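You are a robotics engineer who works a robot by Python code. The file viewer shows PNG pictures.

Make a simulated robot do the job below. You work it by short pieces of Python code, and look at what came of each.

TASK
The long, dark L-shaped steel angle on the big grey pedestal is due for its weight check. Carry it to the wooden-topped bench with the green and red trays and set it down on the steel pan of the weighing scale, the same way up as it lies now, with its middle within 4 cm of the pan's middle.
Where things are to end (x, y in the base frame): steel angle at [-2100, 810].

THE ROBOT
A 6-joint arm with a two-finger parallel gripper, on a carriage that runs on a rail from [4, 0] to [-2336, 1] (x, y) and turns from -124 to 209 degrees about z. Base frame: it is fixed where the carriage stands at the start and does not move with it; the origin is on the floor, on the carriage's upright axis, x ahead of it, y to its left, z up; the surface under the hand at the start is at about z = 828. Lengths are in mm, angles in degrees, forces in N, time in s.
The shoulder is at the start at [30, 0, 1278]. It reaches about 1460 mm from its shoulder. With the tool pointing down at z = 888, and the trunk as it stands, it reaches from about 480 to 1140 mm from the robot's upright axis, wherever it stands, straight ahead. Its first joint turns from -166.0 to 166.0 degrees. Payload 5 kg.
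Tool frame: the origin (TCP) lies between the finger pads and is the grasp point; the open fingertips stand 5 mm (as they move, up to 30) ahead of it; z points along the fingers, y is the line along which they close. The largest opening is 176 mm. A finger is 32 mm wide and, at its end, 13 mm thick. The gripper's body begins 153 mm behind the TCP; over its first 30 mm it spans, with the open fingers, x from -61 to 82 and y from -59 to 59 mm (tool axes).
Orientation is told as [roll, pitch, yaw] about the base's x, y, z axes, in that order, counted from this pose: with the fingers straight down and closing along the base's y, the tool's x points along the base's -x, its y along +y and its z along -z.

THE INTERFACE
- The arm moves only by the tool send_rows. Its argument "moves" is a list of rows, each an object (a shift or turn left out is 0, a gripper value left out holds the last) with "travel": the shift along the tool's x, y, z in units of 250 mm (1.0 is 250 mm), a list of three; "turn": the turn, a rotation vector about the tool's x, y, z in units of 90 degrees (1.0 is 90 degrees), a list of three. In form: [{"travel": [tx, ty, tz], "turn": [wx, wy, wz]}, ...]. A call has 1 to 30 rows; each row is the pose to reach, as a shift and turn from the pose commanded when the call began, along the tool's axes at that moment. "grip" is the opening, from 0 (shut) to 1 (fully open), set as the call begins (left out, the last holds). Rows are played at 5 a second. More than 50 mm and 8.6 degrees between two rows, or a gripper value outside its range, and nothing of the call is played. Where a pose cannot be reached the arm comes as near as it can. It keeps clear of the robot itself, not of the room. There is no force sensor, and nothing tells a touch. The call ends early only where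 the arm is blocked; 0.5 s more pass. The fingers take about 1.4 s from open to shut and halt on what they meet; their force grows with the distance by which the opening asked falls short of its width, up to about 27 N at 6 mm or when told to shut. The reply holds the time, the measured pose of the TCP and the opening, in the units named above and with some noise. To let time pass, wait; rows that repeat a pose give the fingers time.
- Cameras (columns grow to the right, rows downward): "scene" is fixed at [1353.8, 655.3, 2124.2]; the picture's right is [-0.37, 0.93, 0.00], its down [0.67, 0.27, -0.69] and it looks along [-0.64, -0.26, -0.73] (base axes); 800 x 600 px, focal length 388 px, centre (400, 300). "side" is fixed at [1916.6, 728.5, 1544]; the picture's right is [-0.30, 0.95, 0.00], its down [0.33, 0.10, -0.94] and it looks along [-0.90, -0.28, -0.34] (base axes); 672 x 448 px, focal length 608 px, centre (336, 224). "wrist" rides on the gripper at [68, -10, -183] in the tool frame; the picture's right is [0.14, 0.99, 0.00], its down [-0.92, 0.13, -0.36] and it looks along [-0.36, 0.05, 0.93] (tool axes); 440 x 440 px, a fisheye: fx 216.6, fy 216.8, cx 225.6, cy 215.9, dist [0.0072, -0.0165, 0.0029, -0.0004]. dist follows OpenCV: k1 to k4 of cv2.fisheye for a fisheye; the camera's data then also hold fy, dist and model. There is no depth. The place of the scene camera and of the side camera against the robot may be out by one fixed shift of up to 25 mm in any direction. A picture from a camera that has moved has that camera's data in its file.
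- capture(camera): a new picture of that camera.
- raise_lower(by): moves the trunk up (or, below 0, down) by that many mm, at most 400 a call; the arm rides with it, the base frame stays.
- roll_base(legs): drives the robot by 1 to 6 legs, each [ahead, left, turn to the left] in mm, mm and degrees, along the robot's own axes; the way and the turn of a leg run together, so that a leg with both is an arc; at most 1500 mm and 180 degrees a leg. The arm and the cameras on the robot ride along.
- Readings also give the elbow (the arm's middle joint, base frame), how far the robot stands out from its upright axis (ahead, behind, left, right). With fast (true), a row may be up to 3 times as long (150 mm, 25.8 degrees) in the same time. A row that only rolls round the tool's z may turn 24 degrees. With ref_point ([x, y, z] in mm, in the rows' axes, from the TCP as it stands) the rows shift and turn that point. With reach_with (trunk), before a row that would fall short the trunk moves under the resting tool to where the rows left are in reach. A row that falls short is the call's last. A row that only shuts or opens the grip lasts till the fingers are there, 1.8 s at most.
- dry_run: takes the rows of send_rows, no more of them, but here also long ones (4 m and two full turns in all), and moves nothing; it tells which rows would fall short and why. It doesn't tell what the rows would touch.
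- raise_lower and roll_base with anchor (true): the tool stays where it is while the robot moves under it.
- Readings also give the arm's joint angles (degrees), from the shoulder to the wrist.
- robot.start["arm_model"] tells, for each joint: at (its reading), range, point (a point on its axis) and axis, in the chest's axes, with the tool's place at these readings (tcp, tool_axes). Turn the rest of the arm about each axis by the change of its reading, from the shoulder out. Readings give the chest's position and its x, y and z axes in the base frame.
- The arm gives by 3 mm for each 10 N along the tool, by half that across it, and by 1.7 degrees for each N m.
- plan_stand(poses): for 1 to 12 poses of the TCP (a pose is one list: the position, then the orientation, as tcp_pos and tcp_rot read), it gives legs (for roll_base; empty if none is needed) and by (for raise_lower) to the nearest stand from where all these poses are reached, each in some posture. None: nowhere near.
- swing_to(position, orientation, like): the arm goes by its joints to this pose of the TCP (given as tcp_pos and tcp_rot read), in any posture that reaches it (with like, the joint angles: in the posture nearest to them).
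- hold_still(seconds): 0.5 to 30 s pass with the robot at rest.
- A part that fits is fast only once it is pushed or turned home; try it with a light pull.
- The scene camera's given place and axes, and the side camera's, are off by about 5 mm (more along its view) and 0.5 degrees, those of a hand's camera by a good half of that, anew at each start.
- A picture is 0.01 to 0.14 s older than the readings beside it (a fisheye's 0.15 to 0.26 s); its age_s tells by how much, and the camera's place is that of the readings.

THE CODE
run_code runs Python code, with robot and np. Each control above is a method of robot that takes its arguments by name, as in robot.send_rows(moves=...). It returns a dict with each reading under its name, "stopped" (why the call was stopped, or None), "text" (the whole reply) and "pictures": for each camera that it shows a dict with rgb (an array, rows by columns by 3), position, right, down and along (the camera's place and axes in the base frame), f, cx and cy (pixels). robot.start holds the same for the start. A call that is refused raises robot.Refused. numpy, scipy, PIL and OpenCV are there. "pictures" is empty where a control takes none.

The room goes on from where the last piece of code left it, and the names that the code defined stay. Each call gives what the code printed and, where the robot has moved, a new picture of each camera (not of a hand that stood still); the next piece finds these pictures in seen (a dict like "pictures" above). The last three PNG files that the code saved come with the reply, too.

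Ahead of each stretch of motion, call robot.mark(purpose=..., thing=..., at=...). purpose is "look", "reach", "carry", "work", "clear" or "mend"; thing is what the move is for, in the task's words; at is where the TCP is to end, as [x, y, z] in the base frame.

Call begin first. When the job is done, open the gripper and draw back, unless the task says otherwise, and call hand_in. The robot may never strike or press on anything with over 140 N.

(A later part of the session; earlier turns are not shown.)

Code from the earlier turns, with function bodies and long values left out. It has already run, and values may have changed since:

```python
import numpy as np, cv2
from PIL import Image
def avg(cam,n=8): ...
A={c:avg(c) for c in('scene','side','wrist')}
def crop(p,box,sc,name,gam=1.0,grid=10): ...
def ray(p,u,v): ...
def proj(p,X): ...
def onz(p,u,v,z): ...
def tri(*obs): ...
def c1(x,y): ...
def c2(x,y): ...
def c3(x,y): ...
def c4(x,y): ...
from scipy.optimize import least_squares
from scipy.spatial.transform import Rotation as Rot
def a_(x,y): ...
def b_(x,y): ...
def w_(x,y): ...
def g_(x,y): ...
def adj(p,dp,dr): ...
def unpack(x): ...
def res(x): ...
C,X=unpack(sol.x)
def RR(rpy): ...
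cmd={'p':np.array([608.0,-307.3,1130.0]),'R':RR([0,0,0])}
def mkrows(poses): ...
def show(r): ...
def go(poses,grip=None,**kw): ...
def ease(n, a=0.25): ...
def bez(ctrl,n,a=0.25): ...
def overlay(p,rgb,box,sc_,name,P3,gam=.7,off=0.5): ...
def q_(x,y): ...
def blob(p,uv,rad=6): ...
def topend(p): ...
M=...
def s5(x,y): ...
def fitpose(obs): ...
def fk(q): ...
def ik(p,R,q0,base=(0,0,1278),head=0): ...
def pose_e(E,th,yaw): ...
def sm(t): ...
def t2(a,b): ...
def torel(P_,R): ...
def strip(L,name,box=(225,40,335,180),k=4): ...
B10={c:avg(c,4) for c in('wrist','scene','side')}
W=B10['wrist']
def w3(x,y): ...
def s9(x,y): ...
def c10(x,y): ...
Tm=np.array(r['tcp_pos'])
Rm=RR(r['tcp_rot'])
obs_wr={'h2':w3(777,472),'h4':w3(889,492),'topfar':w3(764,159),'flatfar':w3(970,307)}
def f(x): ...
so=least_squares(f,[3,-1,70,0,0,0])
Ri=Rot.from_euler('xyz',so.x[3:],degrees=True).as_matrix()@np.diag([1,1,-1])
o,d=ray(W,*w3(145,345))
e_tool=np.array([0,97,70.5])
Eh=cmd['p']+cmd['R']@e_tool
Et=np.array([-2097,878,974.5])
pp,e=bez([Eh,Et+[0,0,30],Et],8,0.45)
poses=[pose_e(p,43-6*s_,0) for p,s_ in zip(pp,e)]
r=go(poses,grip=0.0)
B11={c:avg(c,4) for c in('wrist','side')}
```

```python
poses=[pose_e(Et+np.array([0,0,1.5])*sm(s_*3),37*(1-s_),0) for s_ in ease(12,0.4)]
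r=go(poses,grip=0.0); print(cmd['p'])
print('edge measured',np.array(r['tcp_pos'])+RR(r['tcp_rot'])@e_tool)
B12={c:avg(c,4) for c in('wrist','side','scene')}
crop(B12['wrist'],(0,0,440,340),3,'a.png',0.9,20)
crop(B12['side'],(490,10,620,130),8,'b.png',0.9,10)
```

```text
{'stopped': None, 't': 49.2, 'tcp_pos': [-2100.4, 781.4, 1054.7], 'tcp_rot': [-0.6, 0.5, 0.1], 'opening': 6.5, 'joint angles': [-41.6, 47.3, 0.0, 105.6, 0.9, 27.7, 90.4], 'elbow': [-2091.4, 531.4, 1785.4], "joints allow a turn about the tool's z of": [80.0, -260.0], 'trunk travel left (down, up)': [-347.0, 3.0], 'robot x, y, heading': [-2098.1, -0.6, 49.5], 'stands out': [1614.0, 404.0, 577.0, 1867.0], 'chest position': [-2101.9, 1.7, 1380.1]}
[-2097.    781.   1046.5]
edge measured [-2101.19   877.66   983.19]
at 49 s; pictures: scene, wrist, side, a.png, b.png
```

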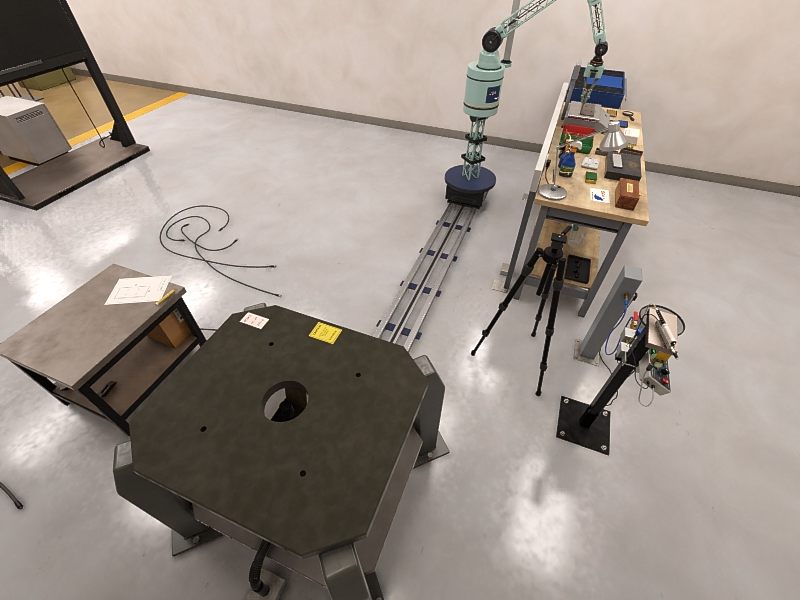

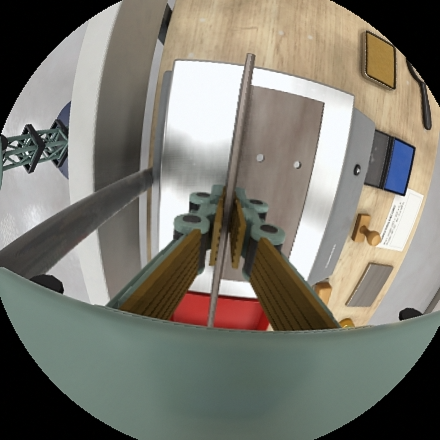

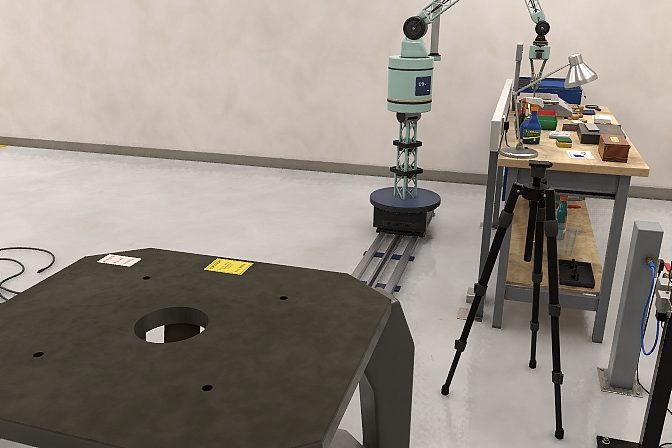

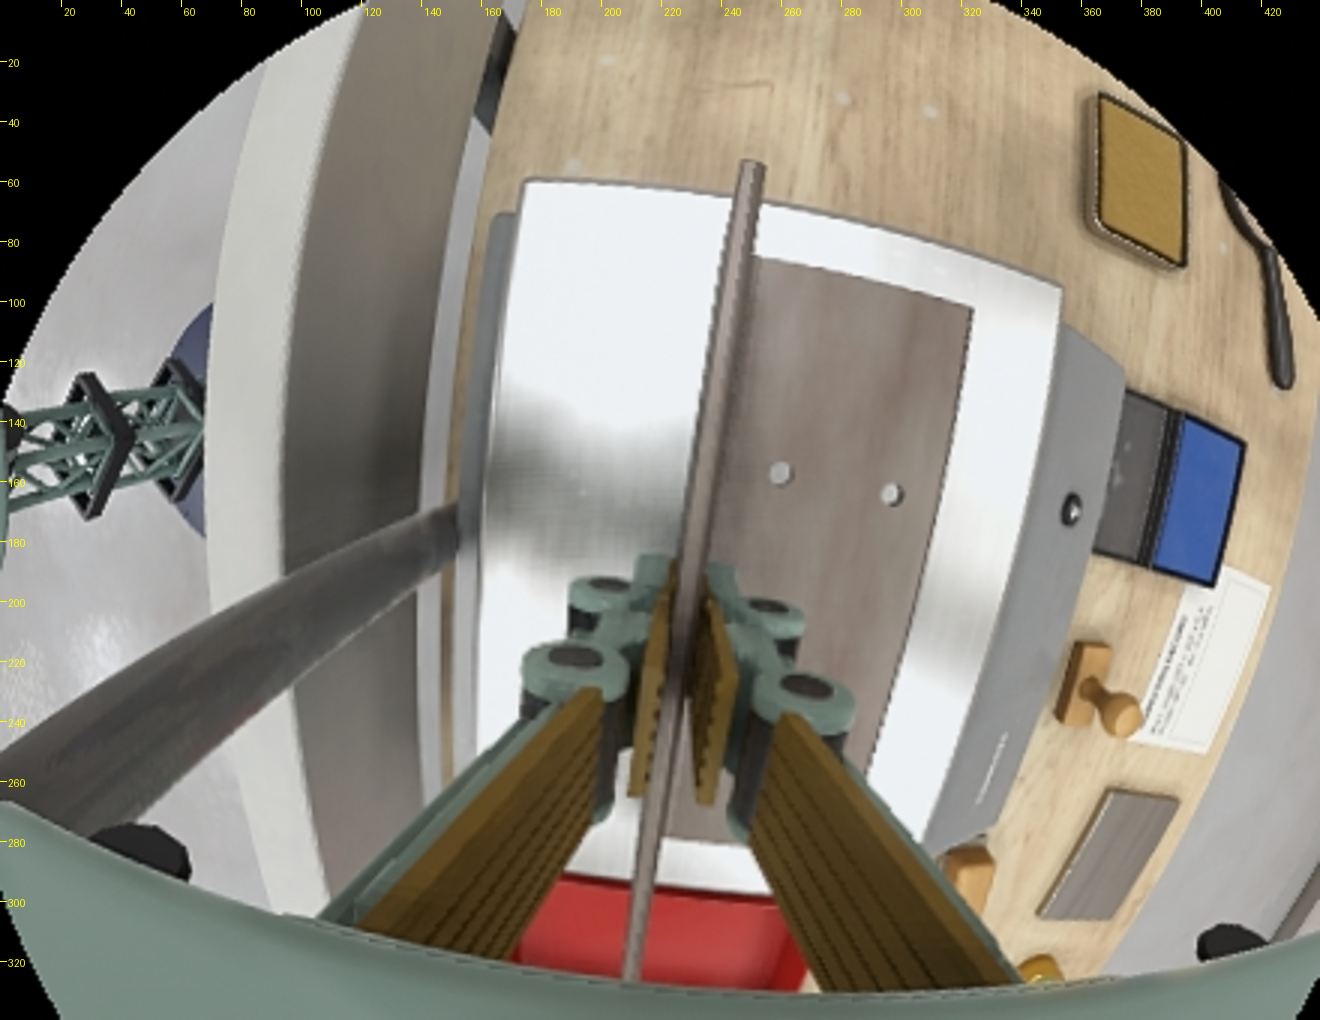

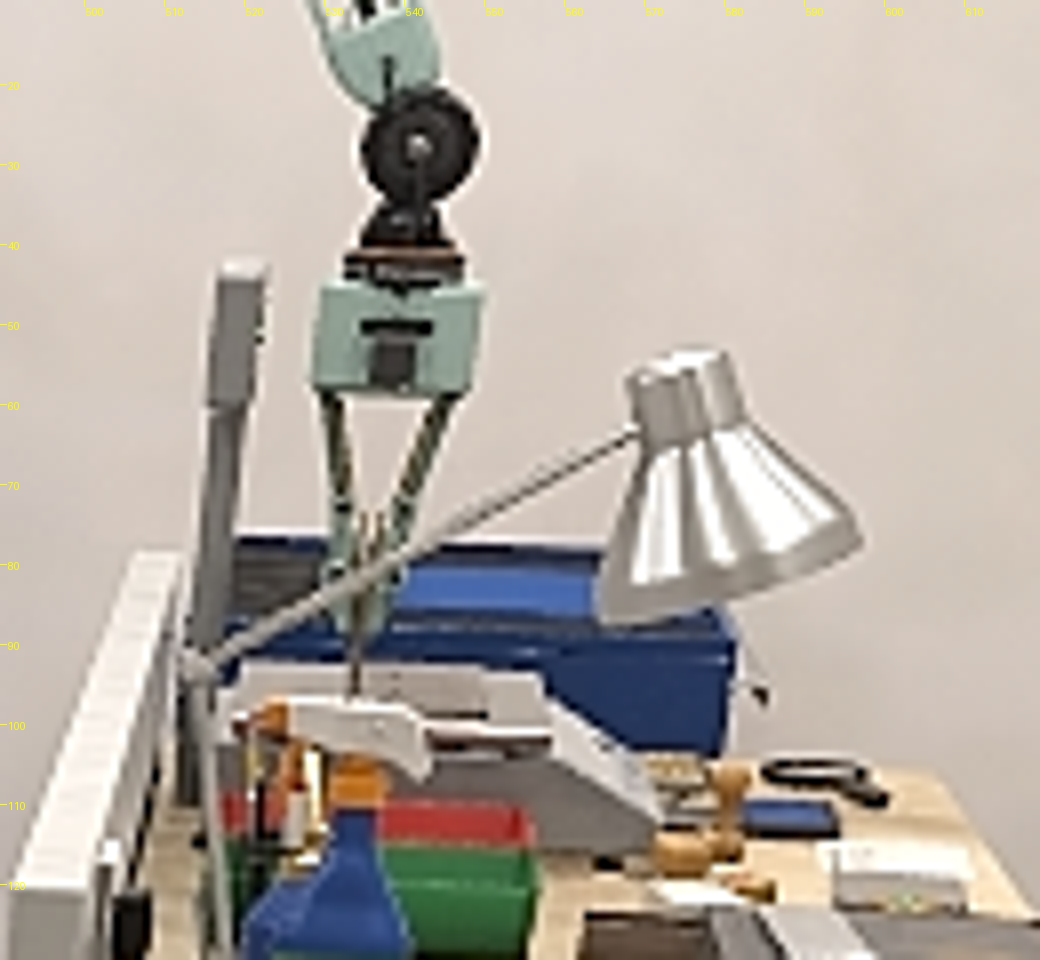

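```python
robot.mark(purpose='clear',thing='steel angle',at=[-2100,930,1290])
Rv=RR([0,0,0]); p0=cmd['p'].copy()
r=go([(p0,Rv)],grip=0.27)
if r['stopped'] is None and r['opening']>35:
    pp,e=bez([p0,p0+[0,0,110],p0+[0,15,140],p0+[0,75,175]],7,0.35)
    r=go([(p,Rv) for p in pp],grip=0.27)
    if r['stopped'] is None:
        pp,e=bez([cmd['p'],[-2097,930,1285]],6,0.4)
        r=go([(p,Rv) for p in pp],grip=1.0)
B13={c:avg(c,4) for c in('wrist','side','scene')}
crop(B13['wrist'],(0,0,440,340),3,'a.png',0.9,20)
crop(B13['side'],(490,10,620,130),8,'b.png',0.9,10)
crop(B13['scene'],(550,40,650,140),10,'c.png',0.9,10)
```

```text
{'stopped': None, 't': 50.9, 'tcp_pos': [-2099.9, 781.2, 1051.3], 'tcp_rot': [0.0, 0.4, 0.0], 'opening': 47.2, 'joint angles': [-41.6, 47.6, 0.0, 106.3, 0.8, 26.2, 90.5], 'elbow': [-2090.1, 533.7, 1787.2], "joints allow a turn about the tool's z of": [80.0, -260.0], 'trunk travel left (down, up)': [-347.0, 3.0], 'robot x, y, heading': [-2098.0, -0.6, 49.5], 'stands out': [1614.0, 404.0, 574.0, 1866.0], 'chest position': [-2101.7, 1.5, 1380.1]}
{'stopped': None, 't': 52.7, 'tcp_pos': [-2100.5, 854.3, 1224.2], 'tcp_rot': [-0.2, 0.3, 0.0], 'opening': 47.2, 'joint angles': [-41.5, 40.6, 0.0, 92.2, 0.5, 47.4, 90.7], 'elbow': [-2089.5, 481.3, 1844.2], "joints allow a turn about the tool's z of": [80.0, -260.0], 'trunk travel left (down, up)': [-347.0, 3.0], 'robot x, y, heading': [-2098.1, -0.6, 49.5], 'stands out': [1614.0, 404.0, 622.0, 1867.0], 'chest position': [-2101.9, 1.4, 1380.1]}
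{'stopped': None, 't': 54.2, 'tcp_pos': [-2098.5, 930.5, 1289.1], 'tcp_rot': [-0.1, 0.3, -0.1], 'opening': 175.9, 'joint angles': [-41.3, 43.4, 0.0, 77.0, 0.4, 59.7, 90.7], 'elbow': [-2090.7, 502.7, 1821.3], "joints allow a turn about the tool's z of": [80.0, -260.0], 'trunk travel left (down, up)': [-347.0, 3.0], 'robot x, y, heading': [-2098.1, -0.6, 49.5], 'stands out': [1614.0, 404.0, 684.0, 1867.0], 'chest position': [-2101.0, 1.2, 1380.1]}
at 54 s; pictures: scene, wrist, side, a.png, b.png, c.png
```

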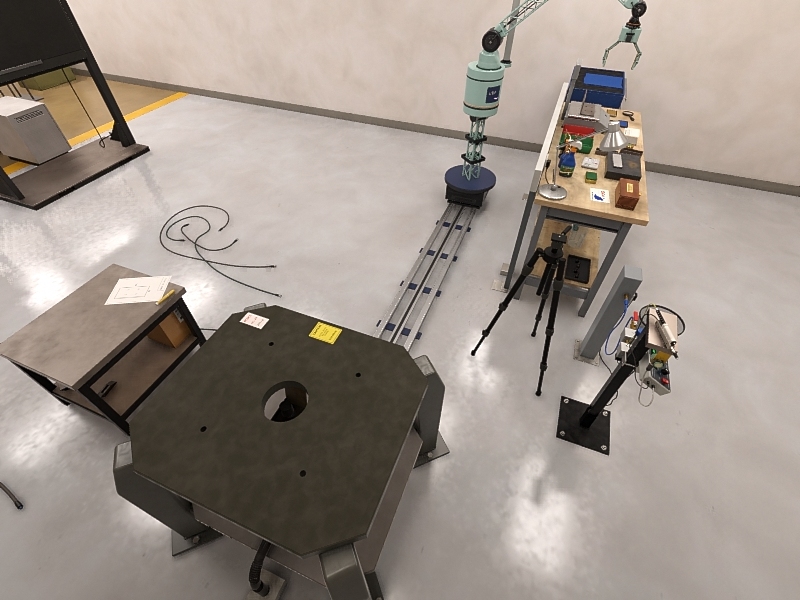

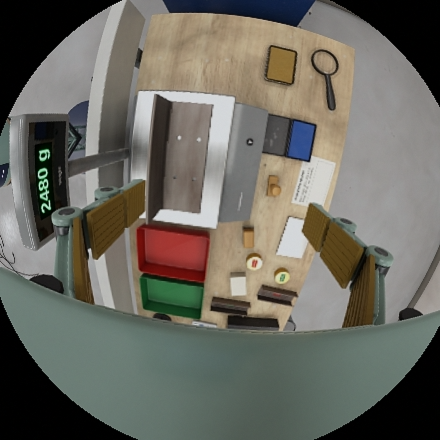

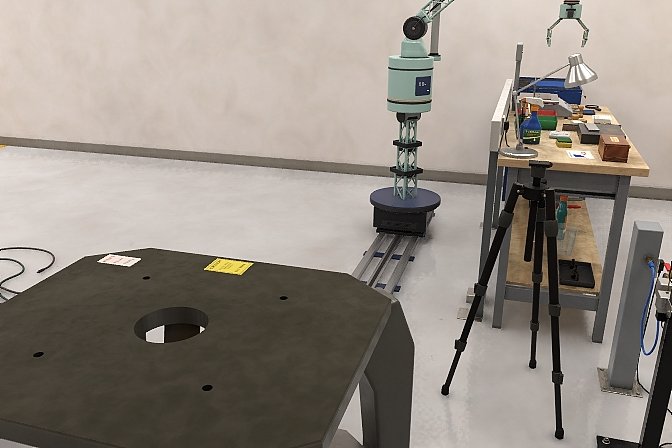

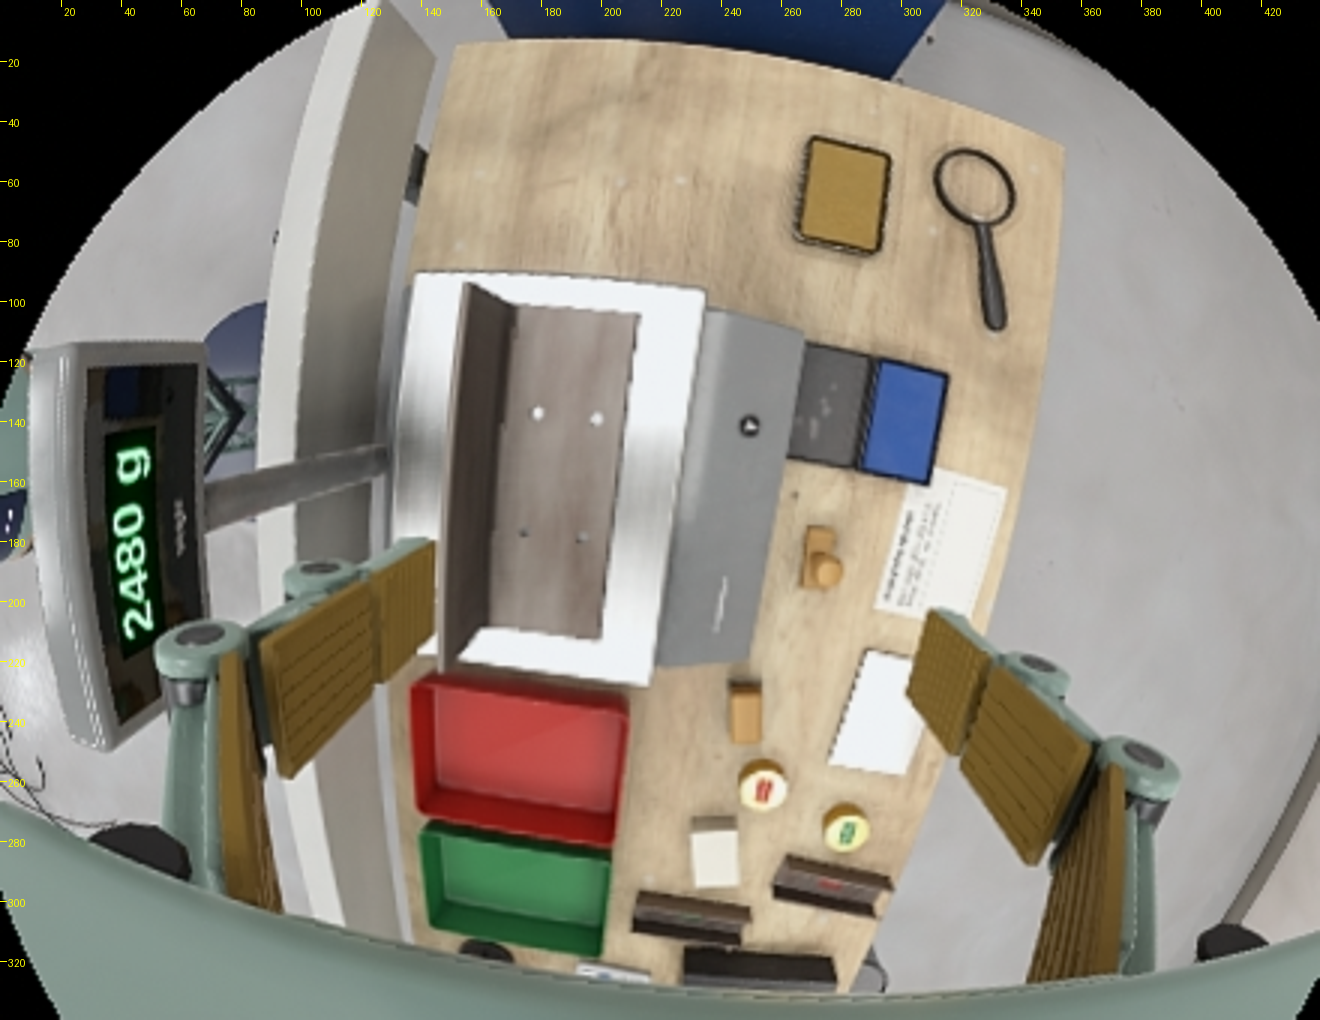

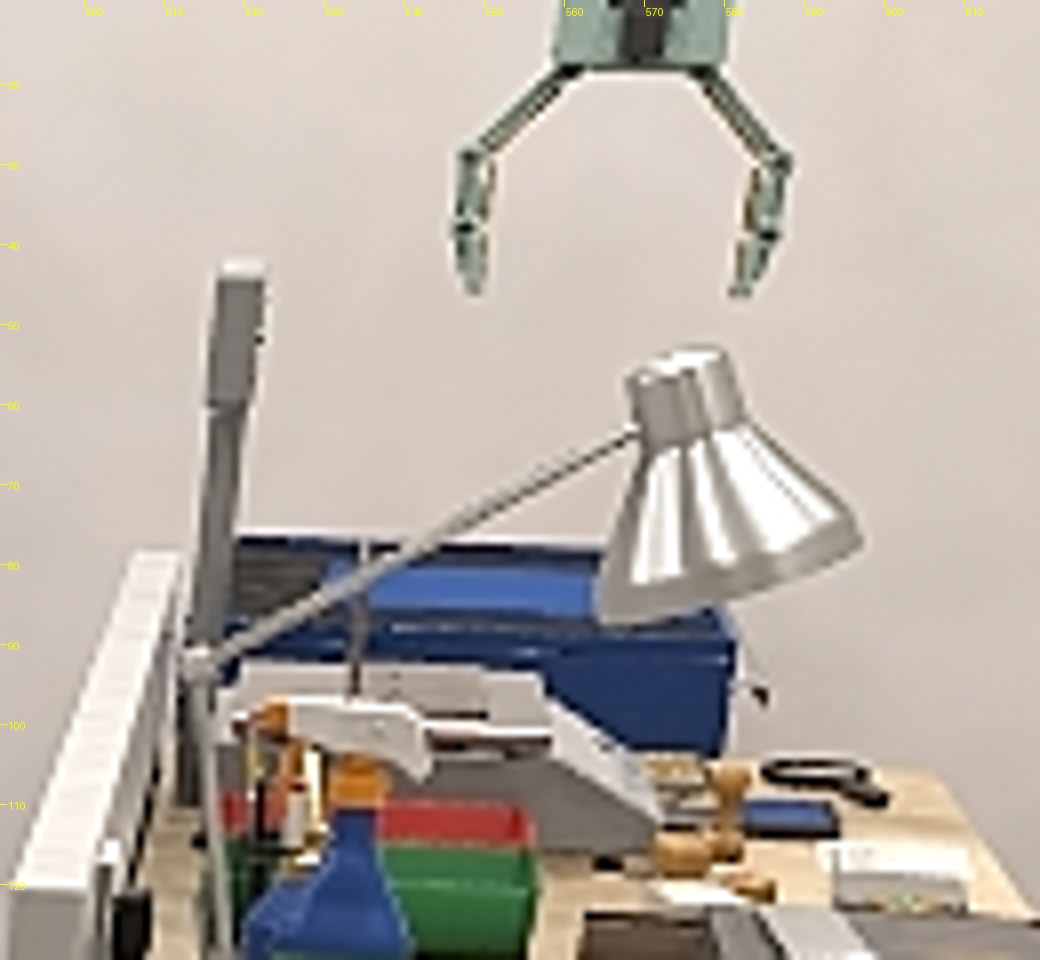

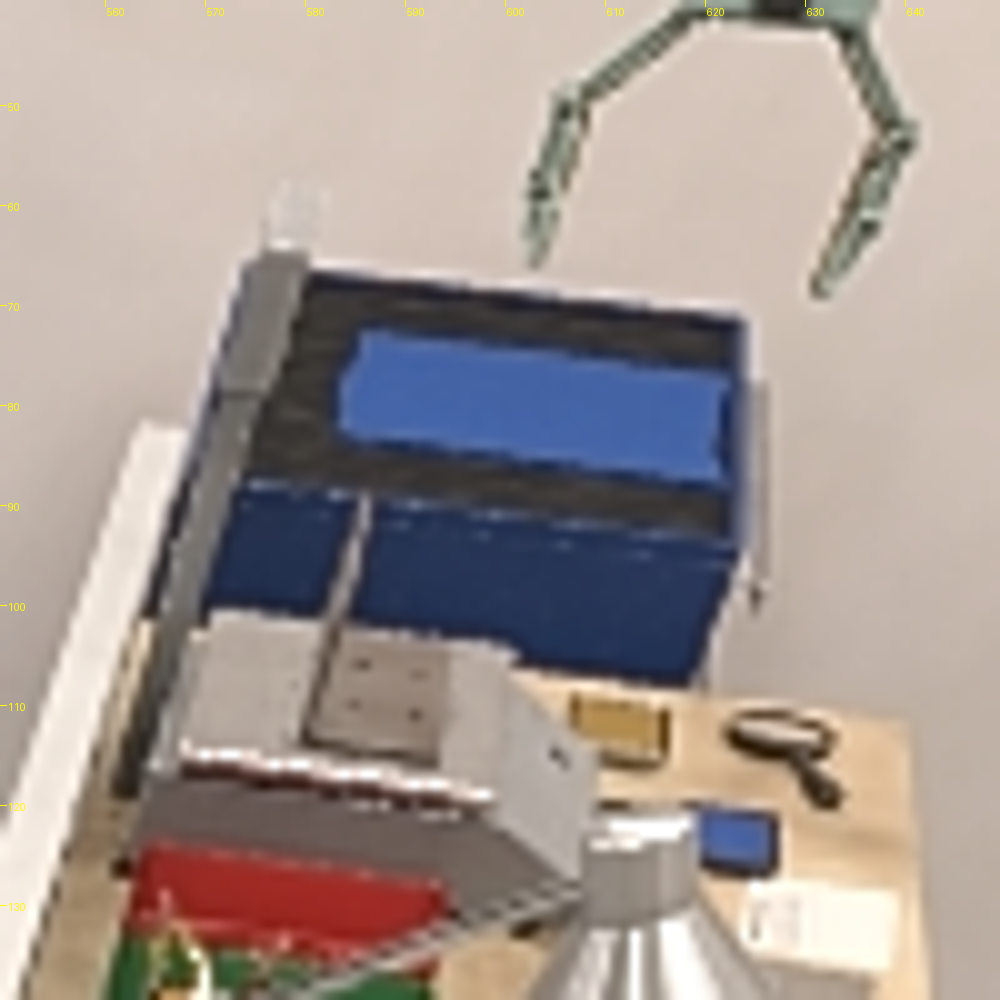

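```python
W=B13['wrist']
FL,FR,NR=[onz(W,*w3(*a),986) for a in((415,272),(707,290),(650,687))]
pc=(FL+NR)/2; print('pan',FL,FR,NR,pc)
c=[onz(W,*w3(*a),992) for a in((640,315),(601,639))]; t=[onz(W,*w3(*a),1087) for a in((468,283),(442,672))]
print(c,t); mid=(np.mean(c,0)+np.mean(t,0)+[0,-3,0])/2; print('middle',mid[:2],'off',mid[:2]-pc[:2],np.linalg.norm(mid[:2]-pc[:2]))
ims=[]
for k in('scene','side'):
    a=A[k]['rgb'].astype(float);b=B13[k]['rgb'].astype(float); b*=np.median(a)/np.median(b)
    d=np.clip(np.abs(a-b).max(2)*4,0,255).astype(np.uint8); ims.append(np.pad(d,((0,600-d.shape[0]),(0,0))))
Image.fromarray(np.hstack(ims)).save('a.png')
```

```text
pan [-2256.88   704.74   986.  ] [-2257.61   928.3    986.  ] [-1943.88   927.84   986.  ] [-2100.38   816.29   986.  ]
[array([-2231.18,   883.48,   992.  ]), array([-1982.27,   884.31,   992.  ])] [array([-2230.51,   785.66,  1087.  ]), array([-1979.97,   785.85,  1087.  ])]
middle [-2105.98   833.32] off [-5.6  17.03] 17.930883651609804
at 54 s; pictures: a.png
```

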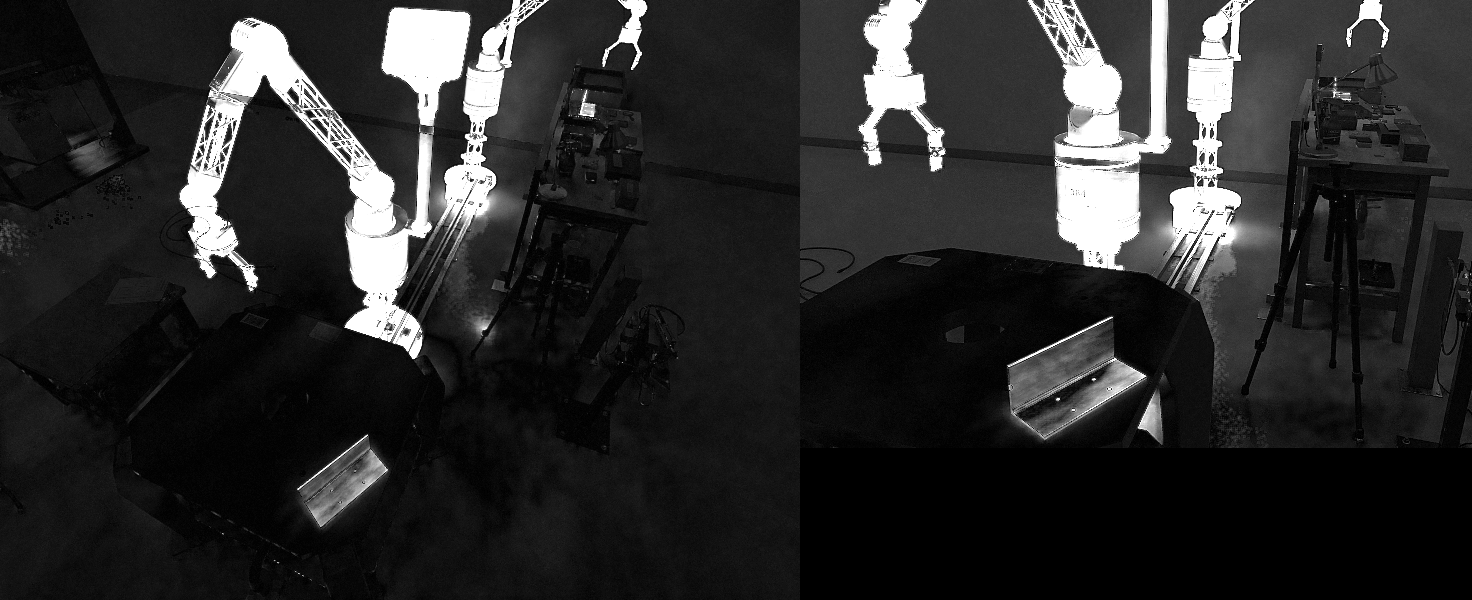

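Request:
hand_in()

```text
Handed in.
```

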